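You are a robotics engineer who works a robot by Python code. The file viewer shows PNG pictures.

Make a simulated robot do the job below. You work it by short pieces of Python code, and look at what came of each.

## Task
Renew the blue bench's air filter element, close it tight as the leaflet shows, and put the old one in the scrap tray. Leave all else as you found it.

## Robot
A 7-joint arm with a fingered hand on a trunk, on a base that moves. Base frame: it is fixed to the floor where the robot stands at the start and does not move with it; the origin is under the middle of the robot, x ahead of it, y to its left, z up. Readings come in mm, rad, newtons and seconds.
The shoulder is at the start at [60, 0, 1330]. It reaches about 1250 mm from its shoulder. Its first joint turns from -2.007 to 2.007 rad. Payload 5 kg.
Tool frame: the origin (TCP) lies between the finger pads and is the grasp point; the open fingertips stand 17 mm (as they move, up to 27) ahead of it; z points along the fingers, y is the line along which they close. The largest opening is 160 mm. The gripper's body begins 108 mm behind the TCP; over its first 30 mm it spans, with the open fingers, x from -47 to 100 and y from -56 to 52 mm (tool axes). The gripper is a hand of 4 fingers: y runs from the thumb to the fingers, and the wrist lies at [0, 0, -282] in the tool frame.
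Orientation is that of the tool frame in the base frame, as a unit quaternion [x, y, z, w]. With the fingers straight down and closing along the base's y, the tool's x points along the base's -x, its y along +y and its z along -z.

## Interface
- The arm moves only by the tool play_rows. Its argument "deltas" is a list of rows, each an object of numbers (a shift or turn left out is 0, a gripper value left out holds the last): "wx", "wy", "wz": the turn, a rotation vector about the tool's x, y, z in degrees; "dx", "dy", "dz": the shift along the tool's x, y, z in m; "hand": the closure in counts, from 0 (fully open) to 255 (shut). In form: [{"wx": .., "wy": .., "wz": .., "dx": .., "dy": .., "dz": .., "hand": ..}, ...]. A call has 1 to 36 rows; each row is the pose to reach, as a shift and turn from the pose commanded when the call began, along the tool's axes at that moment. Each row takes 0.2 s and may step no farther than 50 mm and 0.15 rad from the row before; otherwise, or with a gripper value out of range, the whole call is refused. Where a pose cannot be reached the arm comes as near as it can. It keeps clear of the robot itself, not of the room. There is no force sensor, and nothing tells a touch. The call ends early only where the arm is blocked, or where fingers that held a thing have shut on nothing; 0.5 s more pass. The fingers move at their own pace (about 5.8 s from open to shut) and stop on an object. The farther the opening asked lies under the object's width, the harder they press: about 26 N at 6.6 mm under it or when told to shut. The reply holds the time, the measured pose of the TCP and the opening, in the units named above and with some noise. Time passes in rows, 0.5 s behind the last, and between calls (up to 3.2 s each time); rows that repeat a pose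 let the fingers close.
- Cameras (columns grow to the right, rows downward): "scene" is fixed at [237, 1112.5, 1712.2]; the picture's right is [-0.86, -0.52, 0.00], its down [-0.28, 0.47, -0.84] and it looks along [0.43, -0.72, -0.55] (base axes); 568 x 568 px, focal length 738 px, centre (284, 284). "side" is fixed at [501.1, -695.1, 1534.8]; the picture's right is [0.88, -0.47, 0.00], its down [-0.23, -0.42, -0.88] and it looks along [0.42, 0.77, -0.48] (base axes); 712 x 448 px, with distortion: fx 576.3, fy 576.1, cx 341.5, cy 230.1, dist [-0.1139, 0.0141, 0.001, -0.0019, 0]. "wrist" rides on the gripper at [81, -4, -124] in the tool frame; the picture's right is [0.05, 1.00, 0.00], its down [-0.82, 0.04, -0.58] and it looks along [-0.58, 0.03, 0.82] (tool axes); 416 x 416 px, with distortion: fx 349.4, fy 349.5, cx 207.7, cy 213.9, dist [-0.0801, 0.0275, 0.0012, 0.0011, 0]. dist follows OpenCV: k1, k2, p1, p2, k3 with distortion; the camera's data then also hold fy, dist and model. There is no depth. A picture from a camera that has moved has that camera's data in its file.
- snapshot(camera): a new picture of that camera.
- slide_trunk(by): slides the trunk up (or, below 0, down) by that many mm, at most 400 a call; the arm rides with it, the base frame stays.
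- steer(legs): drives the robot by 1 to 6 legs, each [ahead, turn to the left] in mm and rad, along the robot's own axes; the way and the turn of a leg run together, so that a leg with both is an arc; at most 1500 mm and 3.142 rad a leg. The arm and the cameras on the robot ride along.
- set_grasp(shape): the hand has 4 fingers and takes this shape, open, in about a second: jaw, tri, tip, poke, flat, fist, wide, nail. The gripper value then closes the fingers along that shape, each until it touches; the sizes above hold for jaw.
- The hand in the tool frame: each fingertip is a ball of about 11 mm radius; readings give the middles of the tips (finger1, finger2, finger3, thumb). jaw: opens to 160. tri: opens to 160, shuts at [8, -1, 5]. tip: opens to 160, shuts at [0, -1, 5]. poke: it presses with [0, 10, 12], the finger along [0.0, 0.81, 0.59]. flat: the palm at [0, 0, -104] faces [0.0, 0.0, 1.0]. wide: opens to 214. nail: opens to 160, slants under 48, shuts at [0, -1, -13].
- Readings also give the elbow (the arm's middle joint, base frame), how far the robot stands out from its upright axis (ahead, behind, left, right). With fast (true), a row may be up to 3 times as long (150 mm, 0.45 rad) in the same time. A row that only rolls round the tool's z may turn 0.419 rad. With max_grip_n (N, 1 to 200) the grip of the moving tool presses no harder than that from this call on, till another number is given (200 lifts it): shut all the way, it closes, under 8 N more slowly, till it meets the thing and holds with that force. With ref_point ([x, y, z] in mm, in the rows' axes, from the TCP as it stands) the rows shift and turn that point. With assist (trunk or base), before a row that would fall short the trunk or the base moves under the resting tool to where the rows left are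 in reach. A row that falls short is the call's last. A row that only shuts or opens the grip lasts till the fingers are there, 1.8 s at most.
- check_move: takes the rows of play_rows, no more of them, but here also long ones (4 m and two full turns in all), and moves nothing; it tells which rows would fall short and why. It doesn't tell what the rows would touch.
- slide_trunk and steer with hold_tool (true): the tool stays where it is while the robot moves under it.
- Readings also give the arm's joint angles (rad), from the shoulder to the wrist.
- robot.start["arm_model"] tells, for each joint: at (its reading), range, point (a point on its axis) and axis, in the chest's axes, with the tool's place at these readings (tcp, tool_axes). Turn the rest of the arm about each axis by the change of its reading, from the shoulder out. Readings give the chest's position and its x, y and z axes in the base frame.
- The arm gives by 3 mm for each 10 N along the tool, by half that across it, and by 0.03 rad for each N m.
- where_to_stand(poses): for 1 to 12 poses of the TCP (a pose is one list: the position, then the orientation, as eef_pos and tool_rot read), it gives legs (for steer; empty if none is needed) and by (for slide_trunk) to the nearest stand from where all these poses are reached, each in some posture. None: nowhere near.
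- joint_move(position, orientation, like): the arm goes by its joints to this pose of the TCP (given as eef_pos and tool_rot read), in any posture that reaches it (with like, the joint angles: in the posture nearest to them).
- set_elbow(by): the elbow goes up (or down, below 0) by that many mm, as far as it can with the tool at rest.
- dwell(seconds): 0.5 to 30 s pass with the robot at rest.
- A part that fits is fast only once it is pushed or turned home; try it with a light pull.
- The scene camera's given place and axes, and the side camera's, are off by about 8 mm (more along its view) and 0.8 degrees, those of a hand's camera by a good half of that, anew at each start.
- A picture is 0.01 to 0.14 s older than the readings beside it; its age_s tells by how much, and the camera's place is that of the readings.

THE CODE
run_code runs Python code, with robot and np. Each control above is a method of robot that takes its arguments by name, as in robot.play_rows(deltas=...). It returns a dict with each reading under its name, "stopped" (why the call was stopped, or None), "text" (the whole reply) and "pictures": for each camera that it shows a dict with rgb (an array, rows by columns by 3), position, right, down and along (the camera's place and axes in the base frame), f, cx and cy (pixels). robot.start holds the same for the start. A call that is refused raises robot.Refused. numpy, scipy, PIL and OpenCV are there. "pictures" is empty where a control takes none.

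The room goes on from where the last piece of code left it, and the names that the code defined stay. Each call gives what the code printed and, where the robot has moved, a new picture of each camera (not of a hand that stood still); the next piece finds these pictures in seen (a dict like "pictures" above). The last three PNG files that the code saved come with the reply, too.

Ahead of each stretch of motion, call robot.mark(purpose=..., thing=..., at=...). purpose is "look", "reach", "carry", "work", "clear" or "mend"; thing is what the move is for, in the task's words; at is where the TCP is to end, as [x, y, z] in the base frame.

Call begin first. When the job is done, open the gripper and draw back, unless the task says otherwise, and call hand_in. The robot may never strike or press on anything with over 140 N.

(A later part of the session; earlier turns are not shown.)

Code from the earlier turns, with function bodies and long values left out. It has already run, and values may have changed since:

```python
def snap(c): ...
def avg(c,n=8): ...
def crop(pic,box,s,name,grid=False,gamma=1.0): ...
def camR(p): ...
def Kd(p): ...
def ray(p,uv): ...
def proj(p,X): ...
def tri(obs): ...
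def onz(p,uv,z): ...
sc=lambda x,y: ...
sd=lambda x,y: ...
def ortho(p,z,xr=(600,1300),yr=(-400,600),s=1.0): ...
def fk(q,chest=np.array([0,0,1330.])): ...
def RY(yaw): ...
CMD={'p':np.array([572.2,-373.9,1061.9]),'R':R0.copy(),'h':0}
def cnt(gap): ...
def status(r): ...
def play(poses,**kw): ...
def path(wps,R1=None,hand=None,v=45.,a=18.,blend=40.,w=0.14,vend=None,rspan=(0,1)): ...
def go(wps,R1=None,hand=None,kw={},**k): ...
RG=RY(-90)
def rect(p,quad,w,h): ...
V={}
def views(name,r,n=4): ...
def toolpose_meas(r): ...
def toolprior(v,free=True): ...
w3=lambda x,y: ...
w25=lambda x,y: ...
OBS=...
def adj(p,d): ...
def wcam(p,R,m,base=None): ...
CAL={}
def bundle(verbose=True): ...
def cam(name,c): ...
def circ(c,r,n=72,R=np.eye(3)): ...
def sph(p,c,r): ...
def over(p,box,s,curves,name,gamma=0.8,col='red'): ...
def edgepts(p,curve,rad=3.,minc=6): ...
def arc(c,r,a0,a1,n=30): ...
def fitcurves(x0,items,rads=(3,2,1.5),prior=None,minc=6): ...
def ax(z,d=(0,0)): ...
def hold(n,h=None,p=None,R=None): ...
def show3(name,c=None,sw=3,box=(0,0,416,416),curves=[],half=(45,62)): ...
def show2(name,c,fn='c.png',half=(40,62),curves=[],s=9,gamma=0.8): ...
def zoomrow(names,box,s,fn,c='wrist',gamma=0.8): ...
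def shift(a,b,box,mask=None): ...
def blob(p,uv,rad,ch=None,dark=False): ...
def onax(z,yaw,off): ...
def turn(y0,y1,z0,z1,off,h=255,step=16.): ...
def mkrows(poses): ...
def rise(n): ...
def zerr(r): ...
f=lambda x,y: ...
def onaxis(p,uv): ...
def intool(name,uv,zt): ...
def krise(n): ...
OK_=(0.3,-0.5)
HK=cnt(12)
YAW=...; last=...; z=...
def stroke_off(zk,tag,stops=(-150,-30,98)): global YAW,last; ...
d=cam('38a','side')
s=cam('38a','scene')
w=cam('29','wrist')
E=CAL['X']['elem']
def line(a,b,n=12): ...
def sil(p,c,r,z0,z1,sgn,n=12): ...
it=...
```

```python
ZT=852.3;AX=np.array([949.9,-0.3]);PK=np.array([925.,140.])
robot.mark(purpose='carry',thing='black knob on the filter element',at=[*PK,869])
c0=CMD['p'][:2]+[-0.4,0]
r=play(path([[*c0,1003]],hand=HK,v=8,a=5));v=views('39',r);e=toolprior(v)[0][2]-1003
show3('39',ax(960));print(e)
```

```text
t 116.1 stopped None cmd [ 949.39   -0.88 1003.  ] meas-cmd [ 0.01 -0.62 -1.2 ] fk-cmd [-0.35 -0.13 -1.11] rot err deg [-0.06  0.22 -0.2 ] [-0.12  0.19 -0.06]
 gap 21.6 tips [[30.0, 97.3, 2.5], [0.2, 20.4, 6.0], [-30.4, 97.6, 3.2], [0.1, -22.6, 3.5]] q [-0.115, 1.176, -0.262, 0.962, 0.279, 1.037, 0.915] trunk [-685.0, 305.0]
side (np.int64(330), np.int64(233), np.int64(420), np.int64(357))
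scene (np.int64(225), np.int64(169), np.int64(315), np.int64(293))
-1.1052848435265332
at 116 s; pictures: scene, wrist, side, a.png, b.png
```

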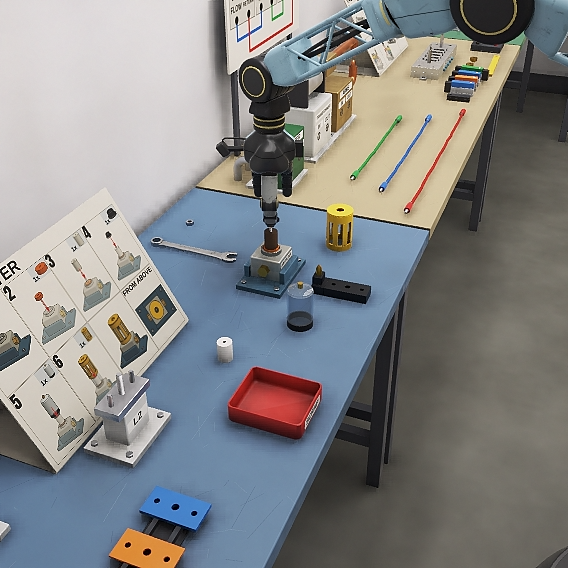

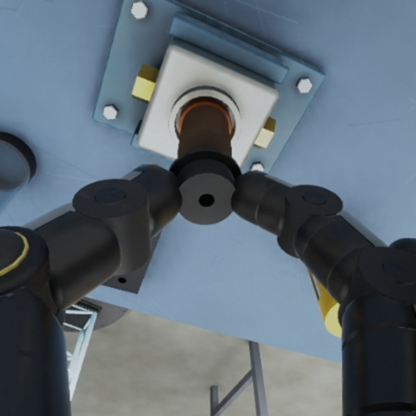

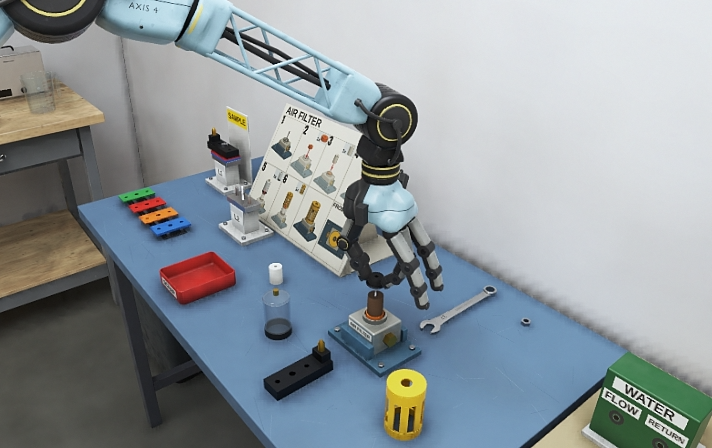

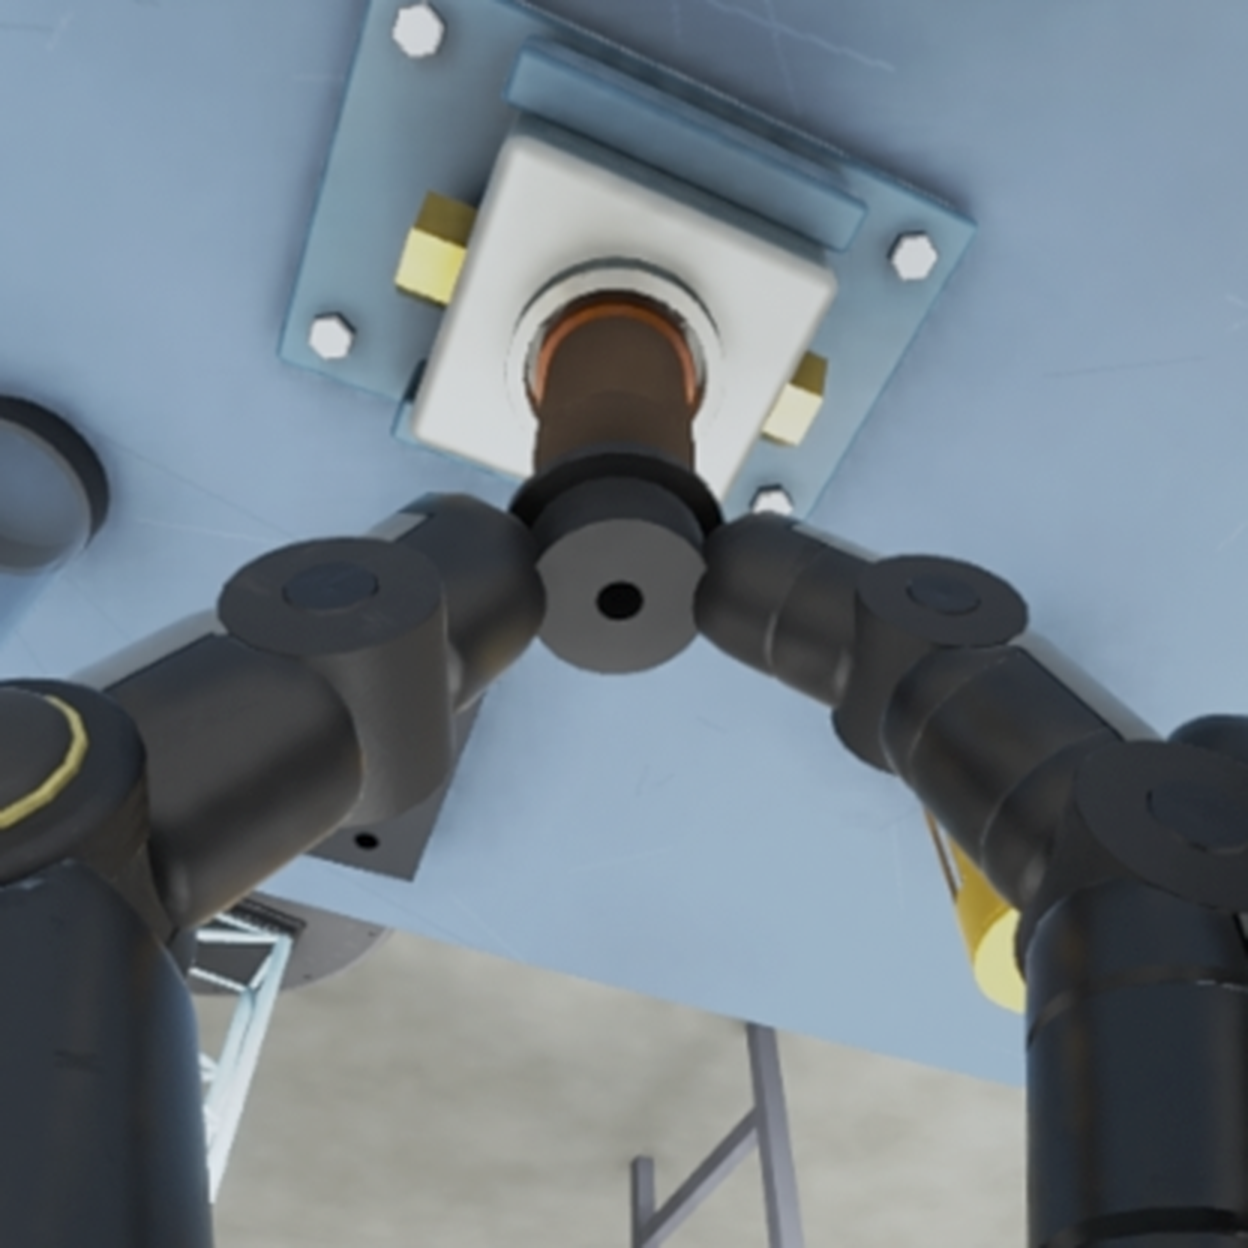

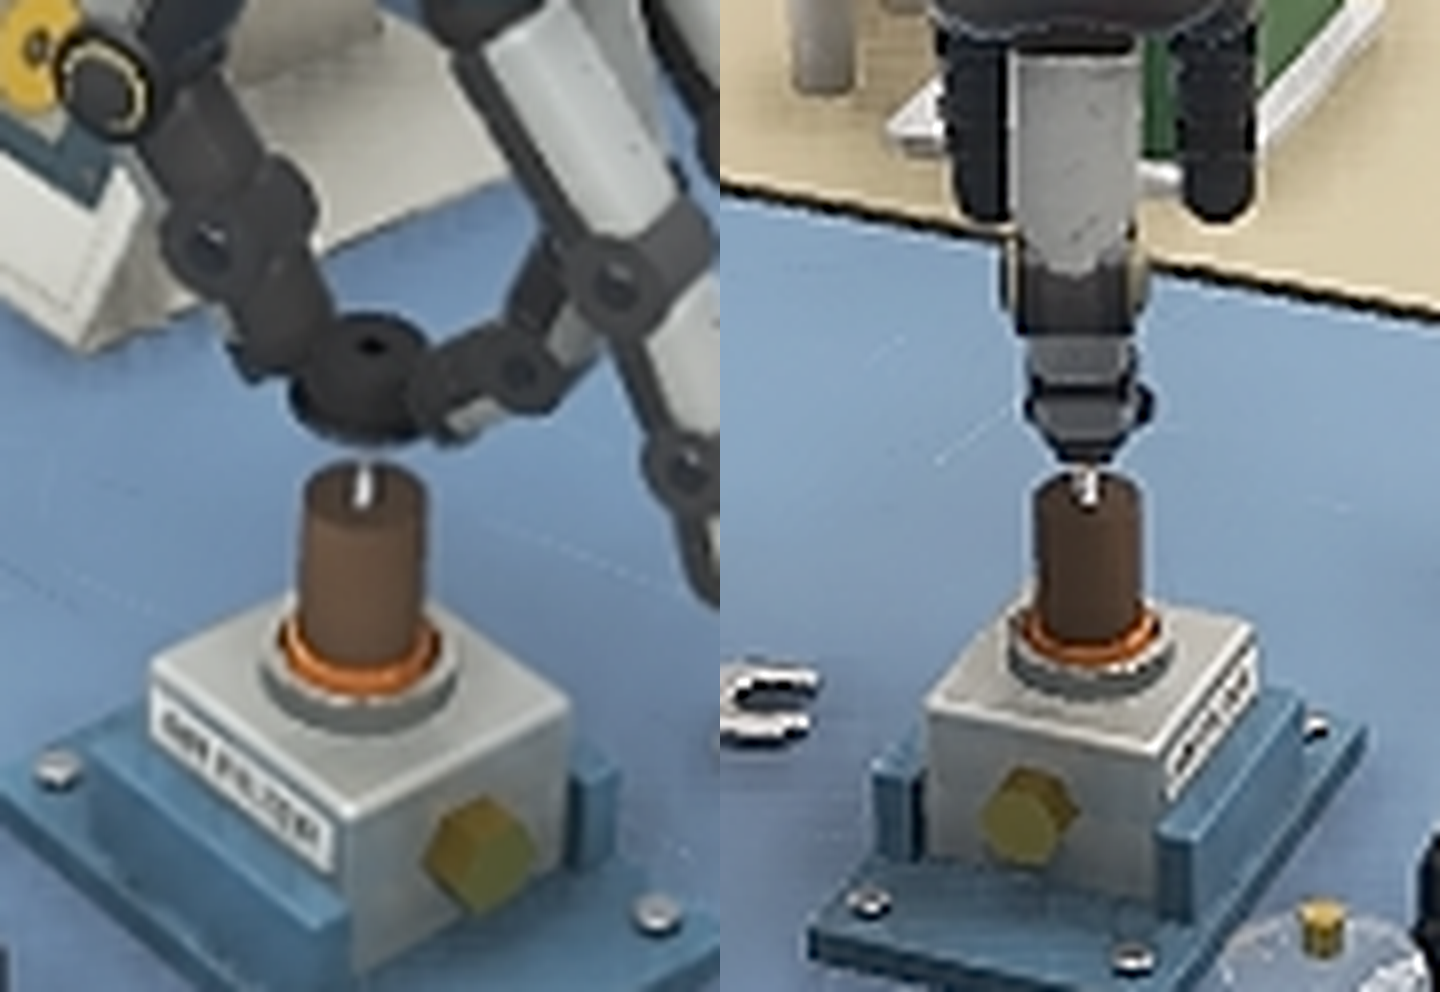

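```python
ps=path([[*PK,1003],[*PK,869]],RG,hand=HK,v=35,a=12,vend=4,blend=70,rspan=(0,0.75),w=0.148)
t=robot.check_move(deltas=mkrows(ps))['text'];print(len(ps),t);assert t.startswith('every')
r=play(ps);v=views('40',r);show3('40',[*PK,875]);print(toolprior(v)[0]);show2('40',ax(945),half=(32,45),s=12,gamma=0.6)
```

```text
14 every row is in reach
fingertips at the last pose, as now bent (base frame): [[1022.0, 170.0, 866.0], [945.0, 140.0, 863.0], [1023.0, 110.0, 866.0], [903.0, 140.0, 866.0]]
t 119.2 stopped None cmd [925. 140. 869.] meas-cmd [ 1.2 -1.  -0.5] fk-cmd [ 1.33 -0.04  0.41] rot err deg [-0.08 -0.08 -0.24] [-0.17 -0.09 -0.26]
 gap 21.6 tips [[29.5, 94.7, 3.8], [0.2, 20.4, 6.0], [-29.9, 95.4, 4.3], [0.1, -22.6, 3.5]] q [-0.192, 1.323, -0.07, 0.939, 0.084, 0.881, 0.126] trunk [-685.0, 305.0]
side (np.int64(280), np.int64(236), np.int64(370), np.int64(360))
scene (np.int64(199), np.int64(241), np.int64(289), np.int64(365))
[926.01 139.01 869.22]
side (343, 257, 407, 347)
scene (239, 193, 303, 283)
at 119 s; pictures: scene, wrist, side, a.png, b.png, c.png
```

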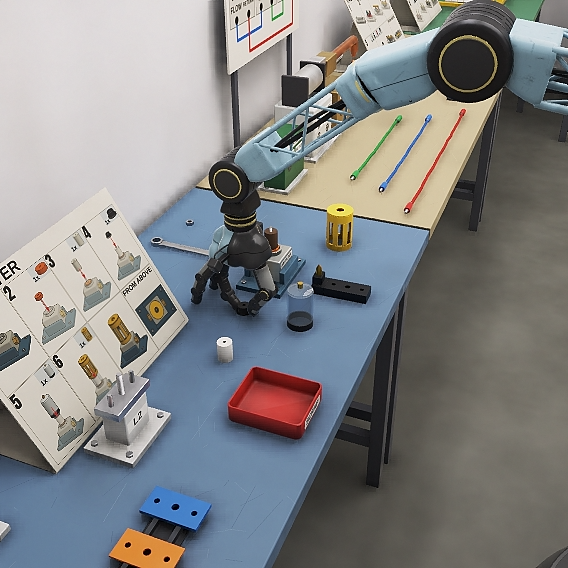

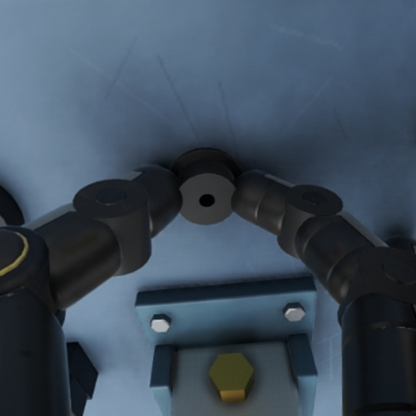

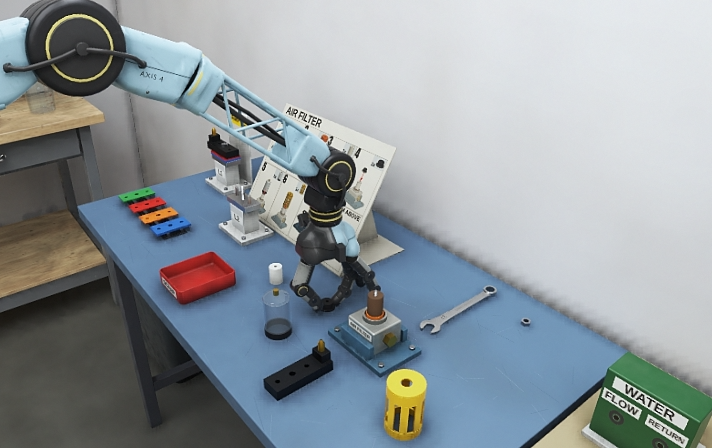

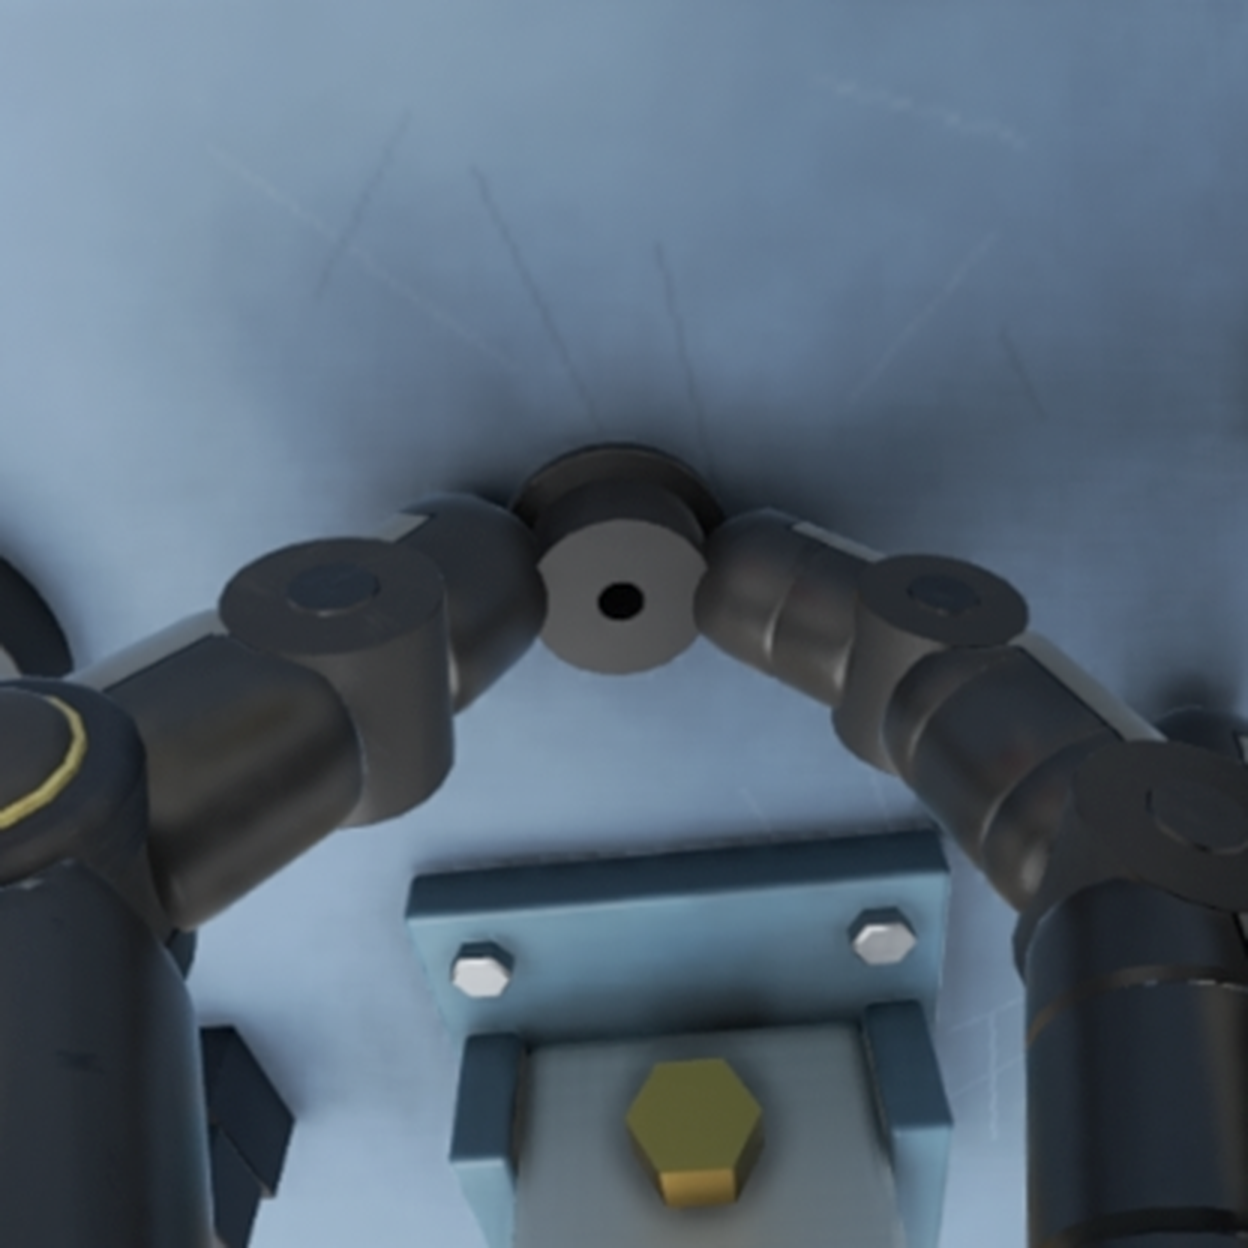

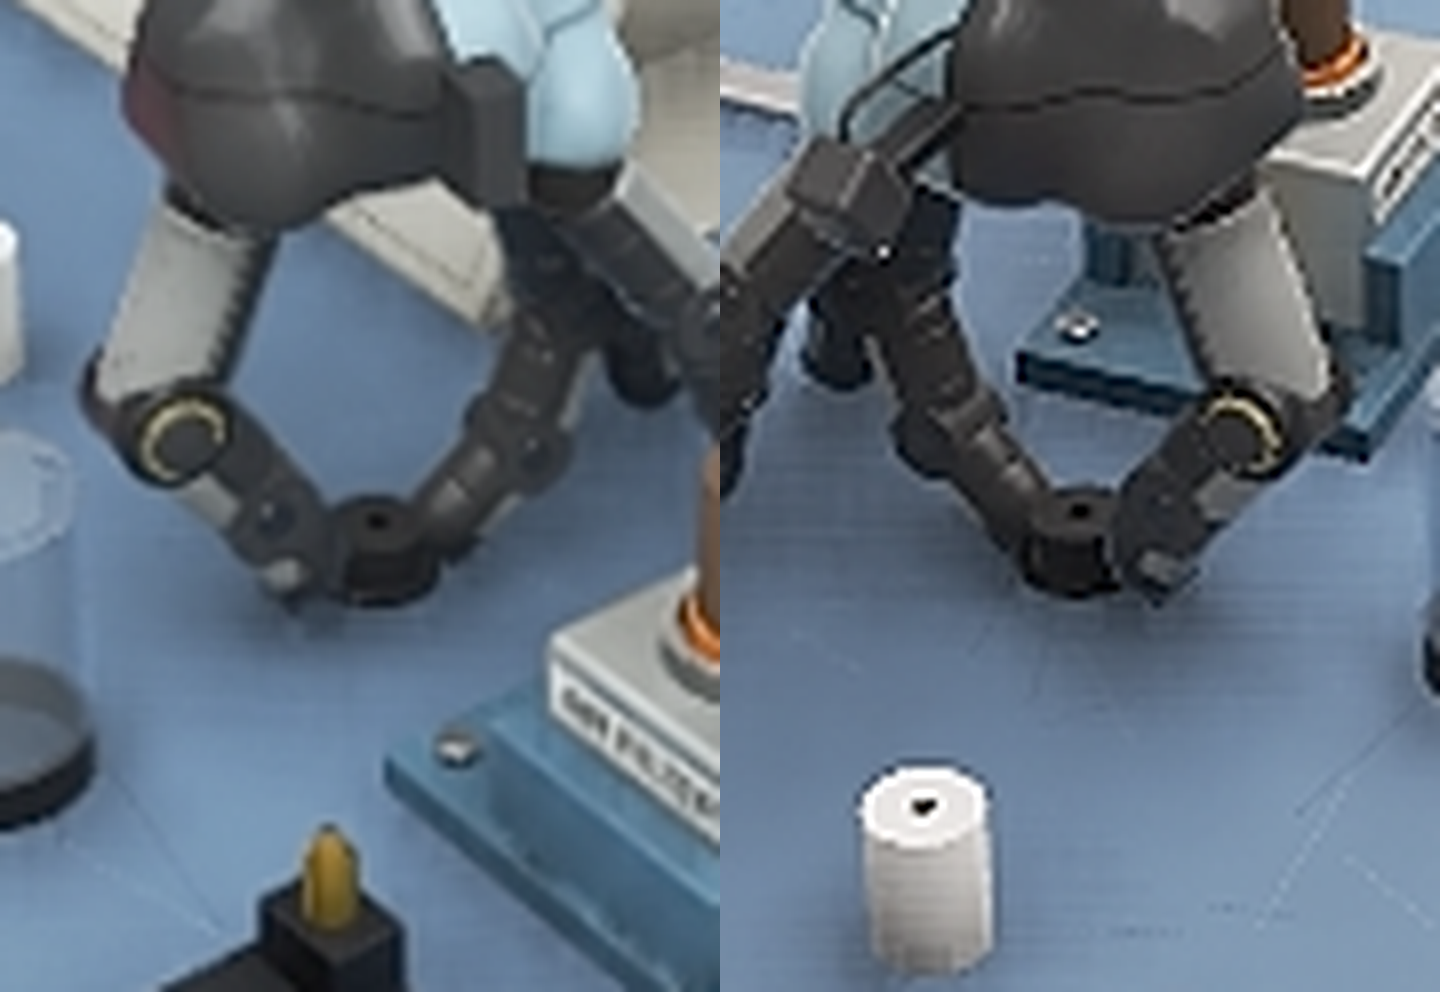

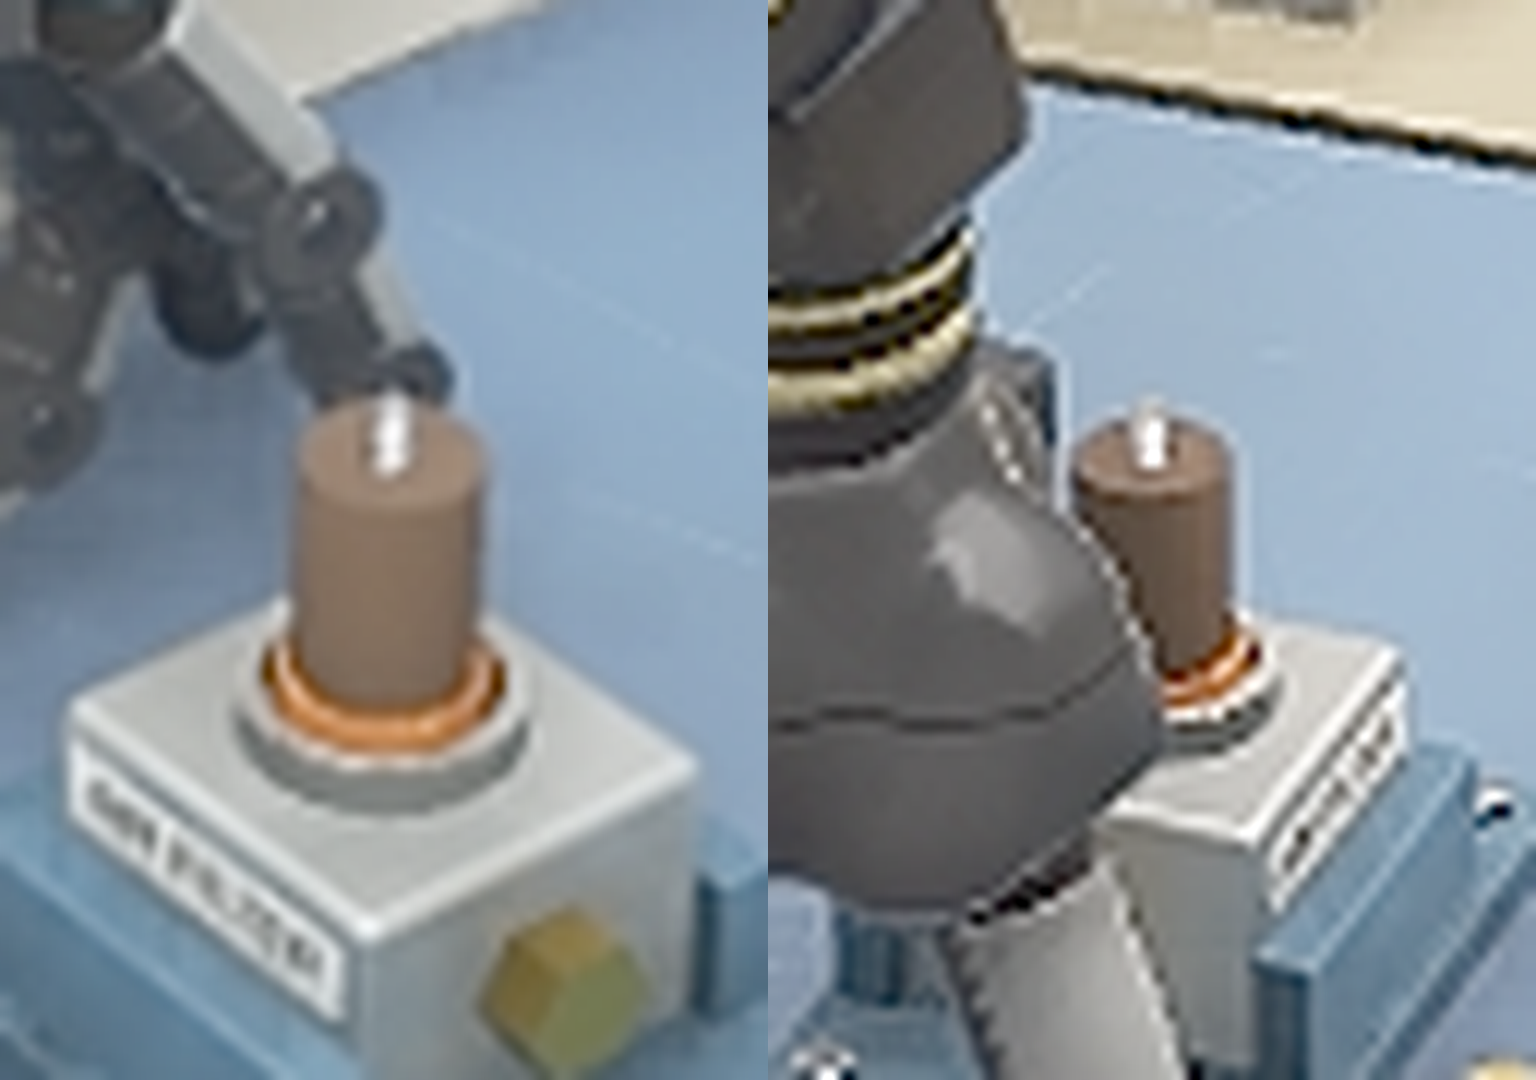

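```python
d=cam('1','side');s=cam('1','scene');fs=lambda x,y:(140+x/6,235+y/6);fc=lambda x,y:(130+x/4,180+y/4)
for a,b in [((118,212),(680,982)),((245,343),(768,818)),((570,212),(500,747)),((428,100),(393,897))]: print(tri([(d,fs(*a)),(s,fc(*b))]))
robot.mark(purpose='clear',thing='black knob on the filter element',at=[*PK,930])
r=play(hold(1,cnt(44)));v=views('41',r);assert r['finger_gap']>40
OE=(0.2,-0.3)
tgt=onax(955.5,-90,OE)
robot.mark(purpose='reach',thing='old filter element',at=tgt[0].tolist())
ps=path([[*PK,1012],[*tgt[0][:2],1015],tgt[0]],hand=cnt(44),v=40,a=14,vend=7,blend=[60,30])
r=play(ps);v=views('42',r);show3('42',ax(950));crop(V['41']['wrist'],(108,100,308,300),5,'c.png',gamma=0.6)
```

```text
(array([655.76, 383.19, 886.36]), [array([-0.2,  0.1]), array([-0.4, -0.2])])
(array([673.31, 281.64, 886.38]), [array([-0.5,  0.3]), array([-0.6, -0.4])])
(array([794.41, 302.49, 888.5 ]), [array([-0.6,  0.6]), array([-0.8, -0.6])])
(array([777.38, 403.37, 888.14]), [array([ 0.3, -0.3]), array([0.4, 0.4])])
t 120.9 stopped None cmd [925. 140. 869.] meas-cmd [ 0.7 -1.2 -0.8] fk-cmd [ 0.59 -0.3  -0.74] rot err deg [-0.08 -0.08 -0.24] [-0.18 -0.09 -0.27]
 gap 40.3 tips [[29.6, 122.1, -12.2], [0.9, 25.9, 4.6], [-29.9, 117.9, -9.3], [0.2, -29.5, 3.3]] q [-0.192, 1.323, -0.07, 0.942, 0.084, 0.878, 0.126] trunk [-685.0, 305.0]
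t 123.7 stopped None cmd [950.2  -0.5 955.5] meas-cmd [ 1.1 -0.1 -0.4] fk-cmd [1.15 0.41 0.25] rot err deg [-0.08 -0.08 -0.24] [-0.16 -0.02 -0.29]
 gap 44.2 tips [[30.1, 125.3, -14.8], [-0.1, 33.1, 5.8], [-29.8, 125.9, -15.3], [0.0, -34.8, 3.7]] q [-0.028, 1.227, -0.063, 0.935, 0.068, 0.981, -0.026] trunk [-685.0, 305.0]
side (np.int64(330), np.int64(238), np.int64(420), np.int64(362))
scene (np.int64(226), np.int64(173), np.int64(316), np.int64(297))
at 124 s; pictures: scene, wrist, side, a.png, b.png, c.png
```

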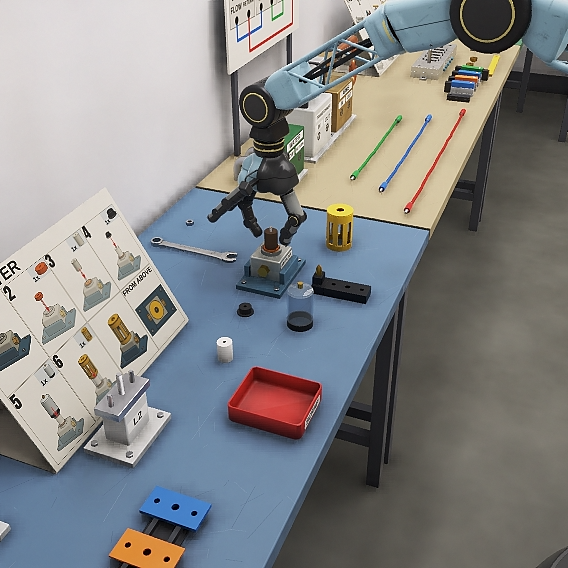

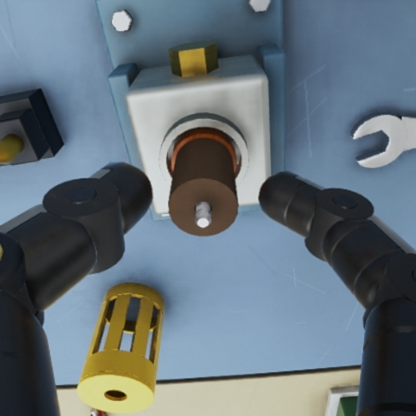

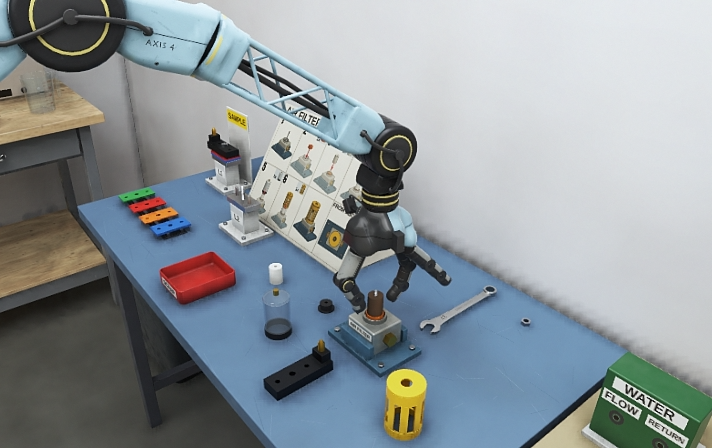

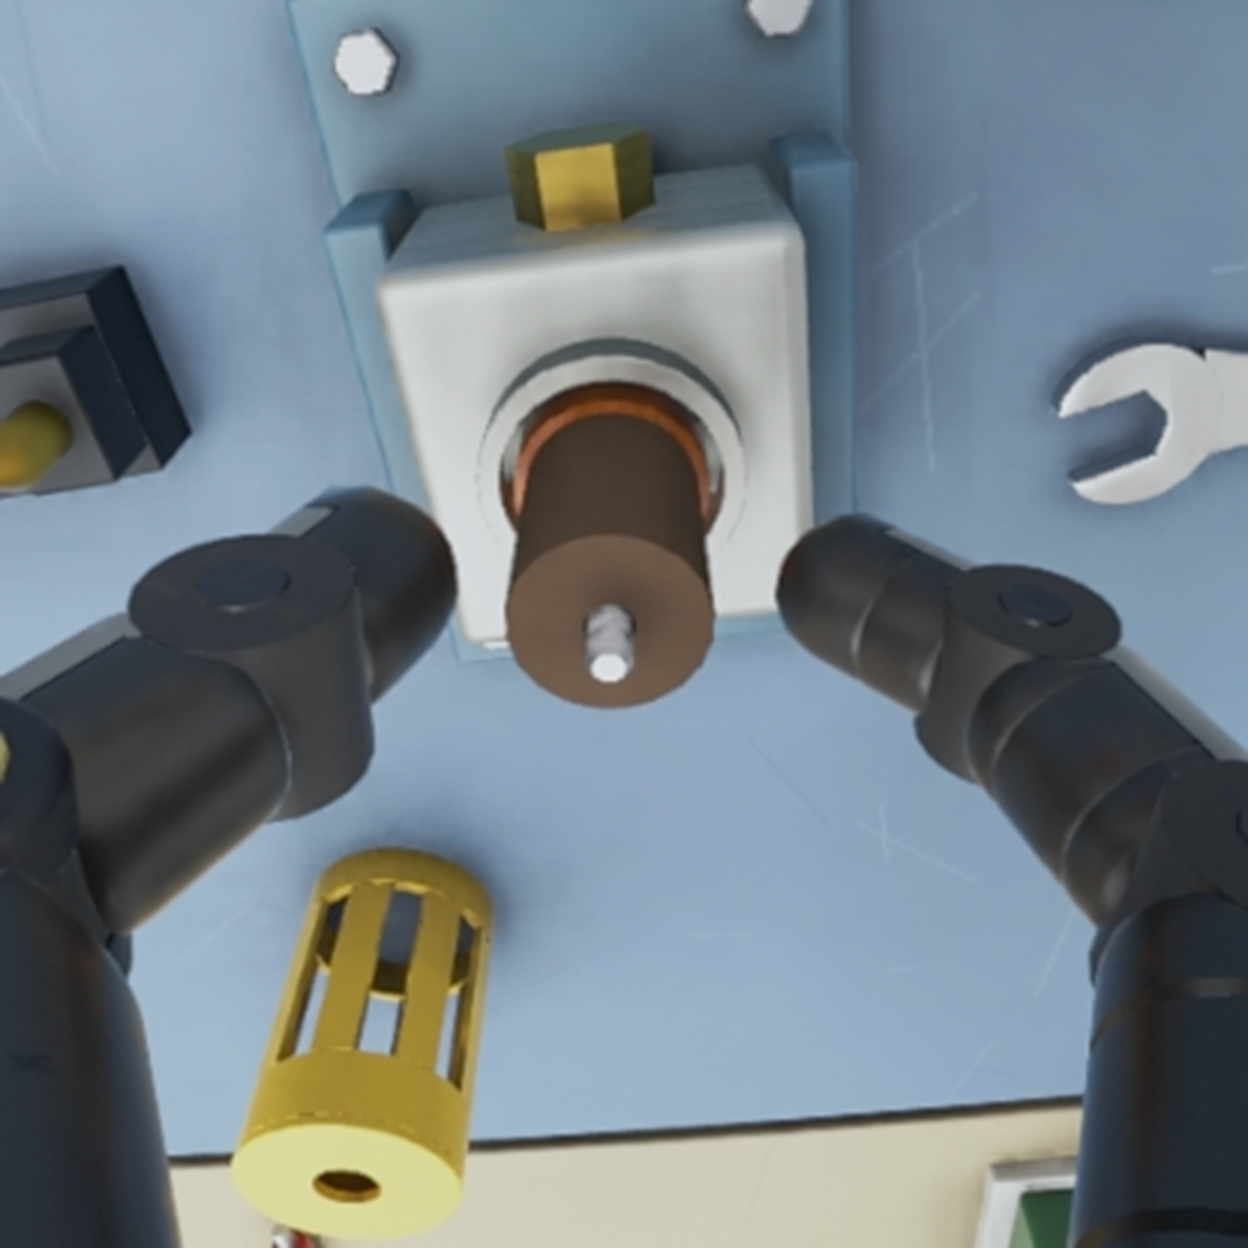

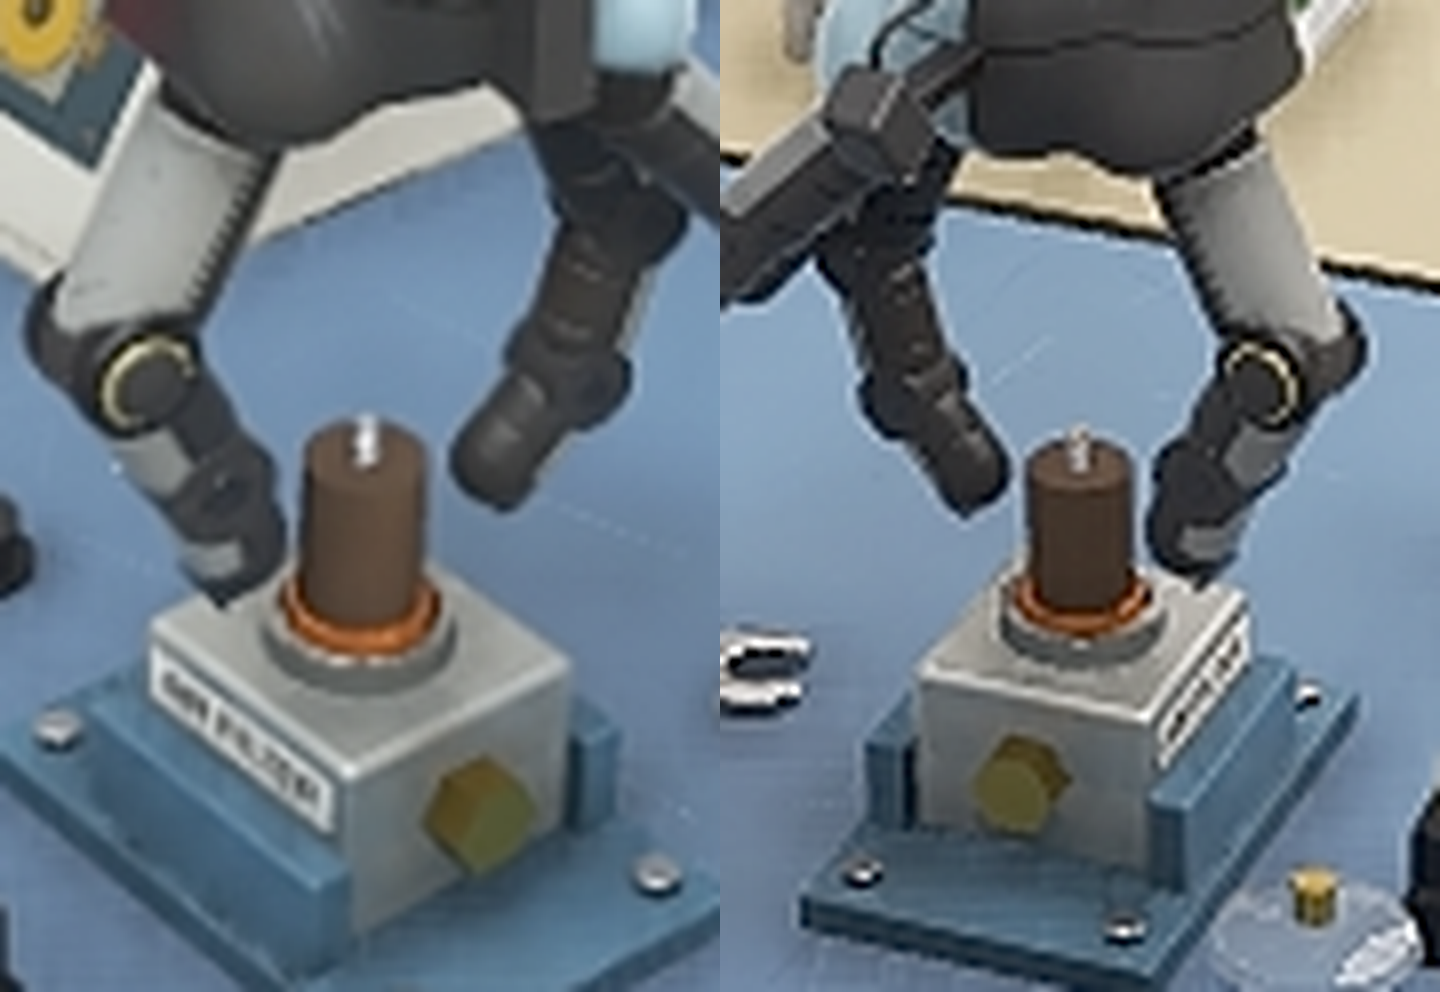

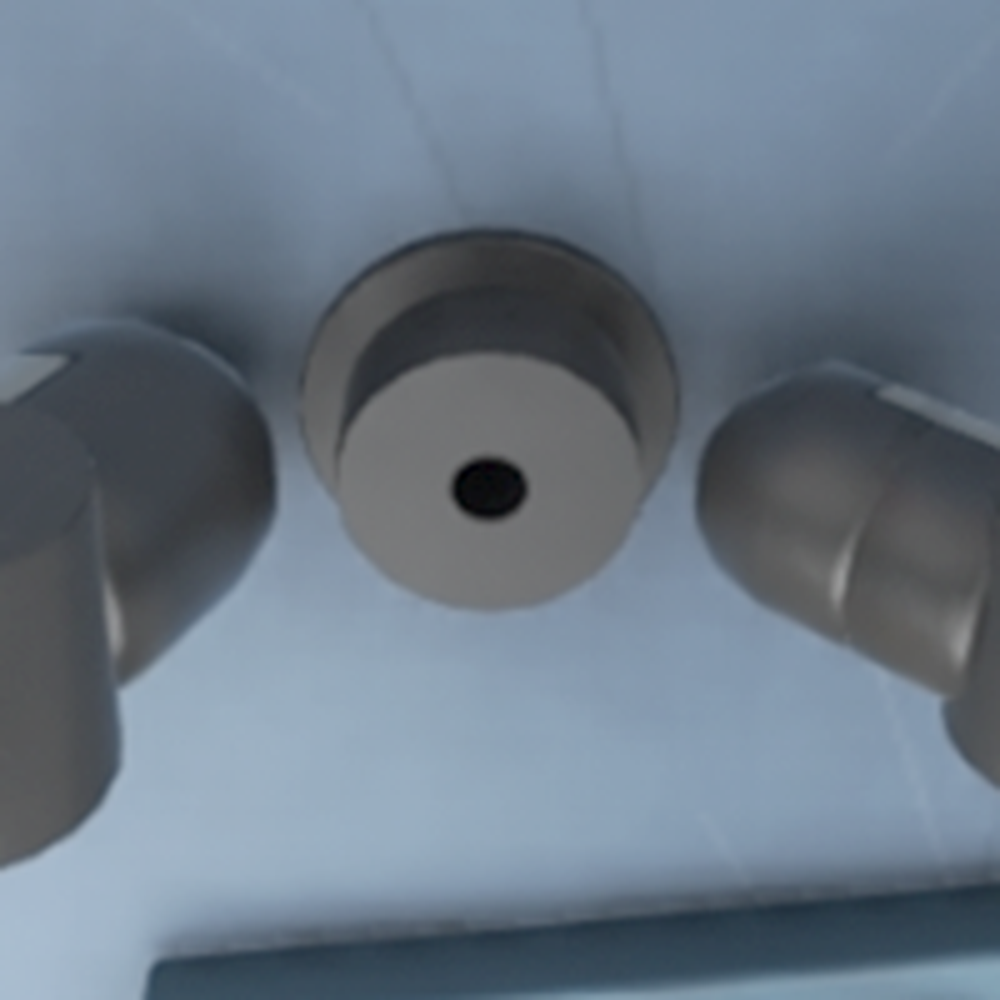

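```python
HE=cnt(17)
c0=onax(955.5,-90,OE)[0][:2]+[-0.6,0]
r=play([([*c0,955.5],RG,cnt(40)),([*c0,955.5],RG,HE)]);v=views('43',r)
PT=np.array([727.,343.])
robot.mark(purpose='carry',thing='old filter element',at=[*PT,886])
r=play(path([[*c0,1012]],hand=HE,v=12,a=4));v=views('44',r);show3('44',ax(965));crop(V['43']['wrist'],(108,100,308,300),5,'c.png',gamma=0.6)
```

```text
t 125.4 stopped None cmd [949.6  -0.5 955.5] meas-cmd [ 0.5  0.9 -1.8] fk-cmd [0.13 0.16 0.17] rot err deg [-0.08 -0.08 -0.24] [-0.17 -0.02 -0.32]
 gap 24.5 tips [[29.8, 111.3, -5.3], [-0.3, 20.9, 4.8], [-29.9, 110.8, -2.6], [0.4, -21.3, 3.0]] q [-0.028, 1.223, -0.063, 0.944, 0.068, 0.976, -0.026] trunk [-685.0, 305.0]
t 127.5 stopped None cmd [ 949.6   -0.5 1012. ] meas-cmd [-0.4 -0.6  0. ] fk-cmd [-0.36 -0.03  0.11] rot err deg [-0.08 -0.08 -0.24] [-0.11 -0.02 -0.31]
 gap 24.4 tips [[30.1, 95.1, 5.1], [-0.3, 20.9, 4.8], [-30.4, 101.7, 2.0], [0.4, -21.3, 3.0]] q [-0.028, 1.148, -0.063, 0.969, 0.065, 1.026, -0.026] trunk [-685.0, 305.0]
side (np.int64(330), np.int64(231), np.int64(420), np.int64(355))
scene (np.int64(225), np.int64(167), np.int64(315), np.int64(291))
at 128 s; pictures: scene, wrist, side, a.png, b.png, c.png
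```

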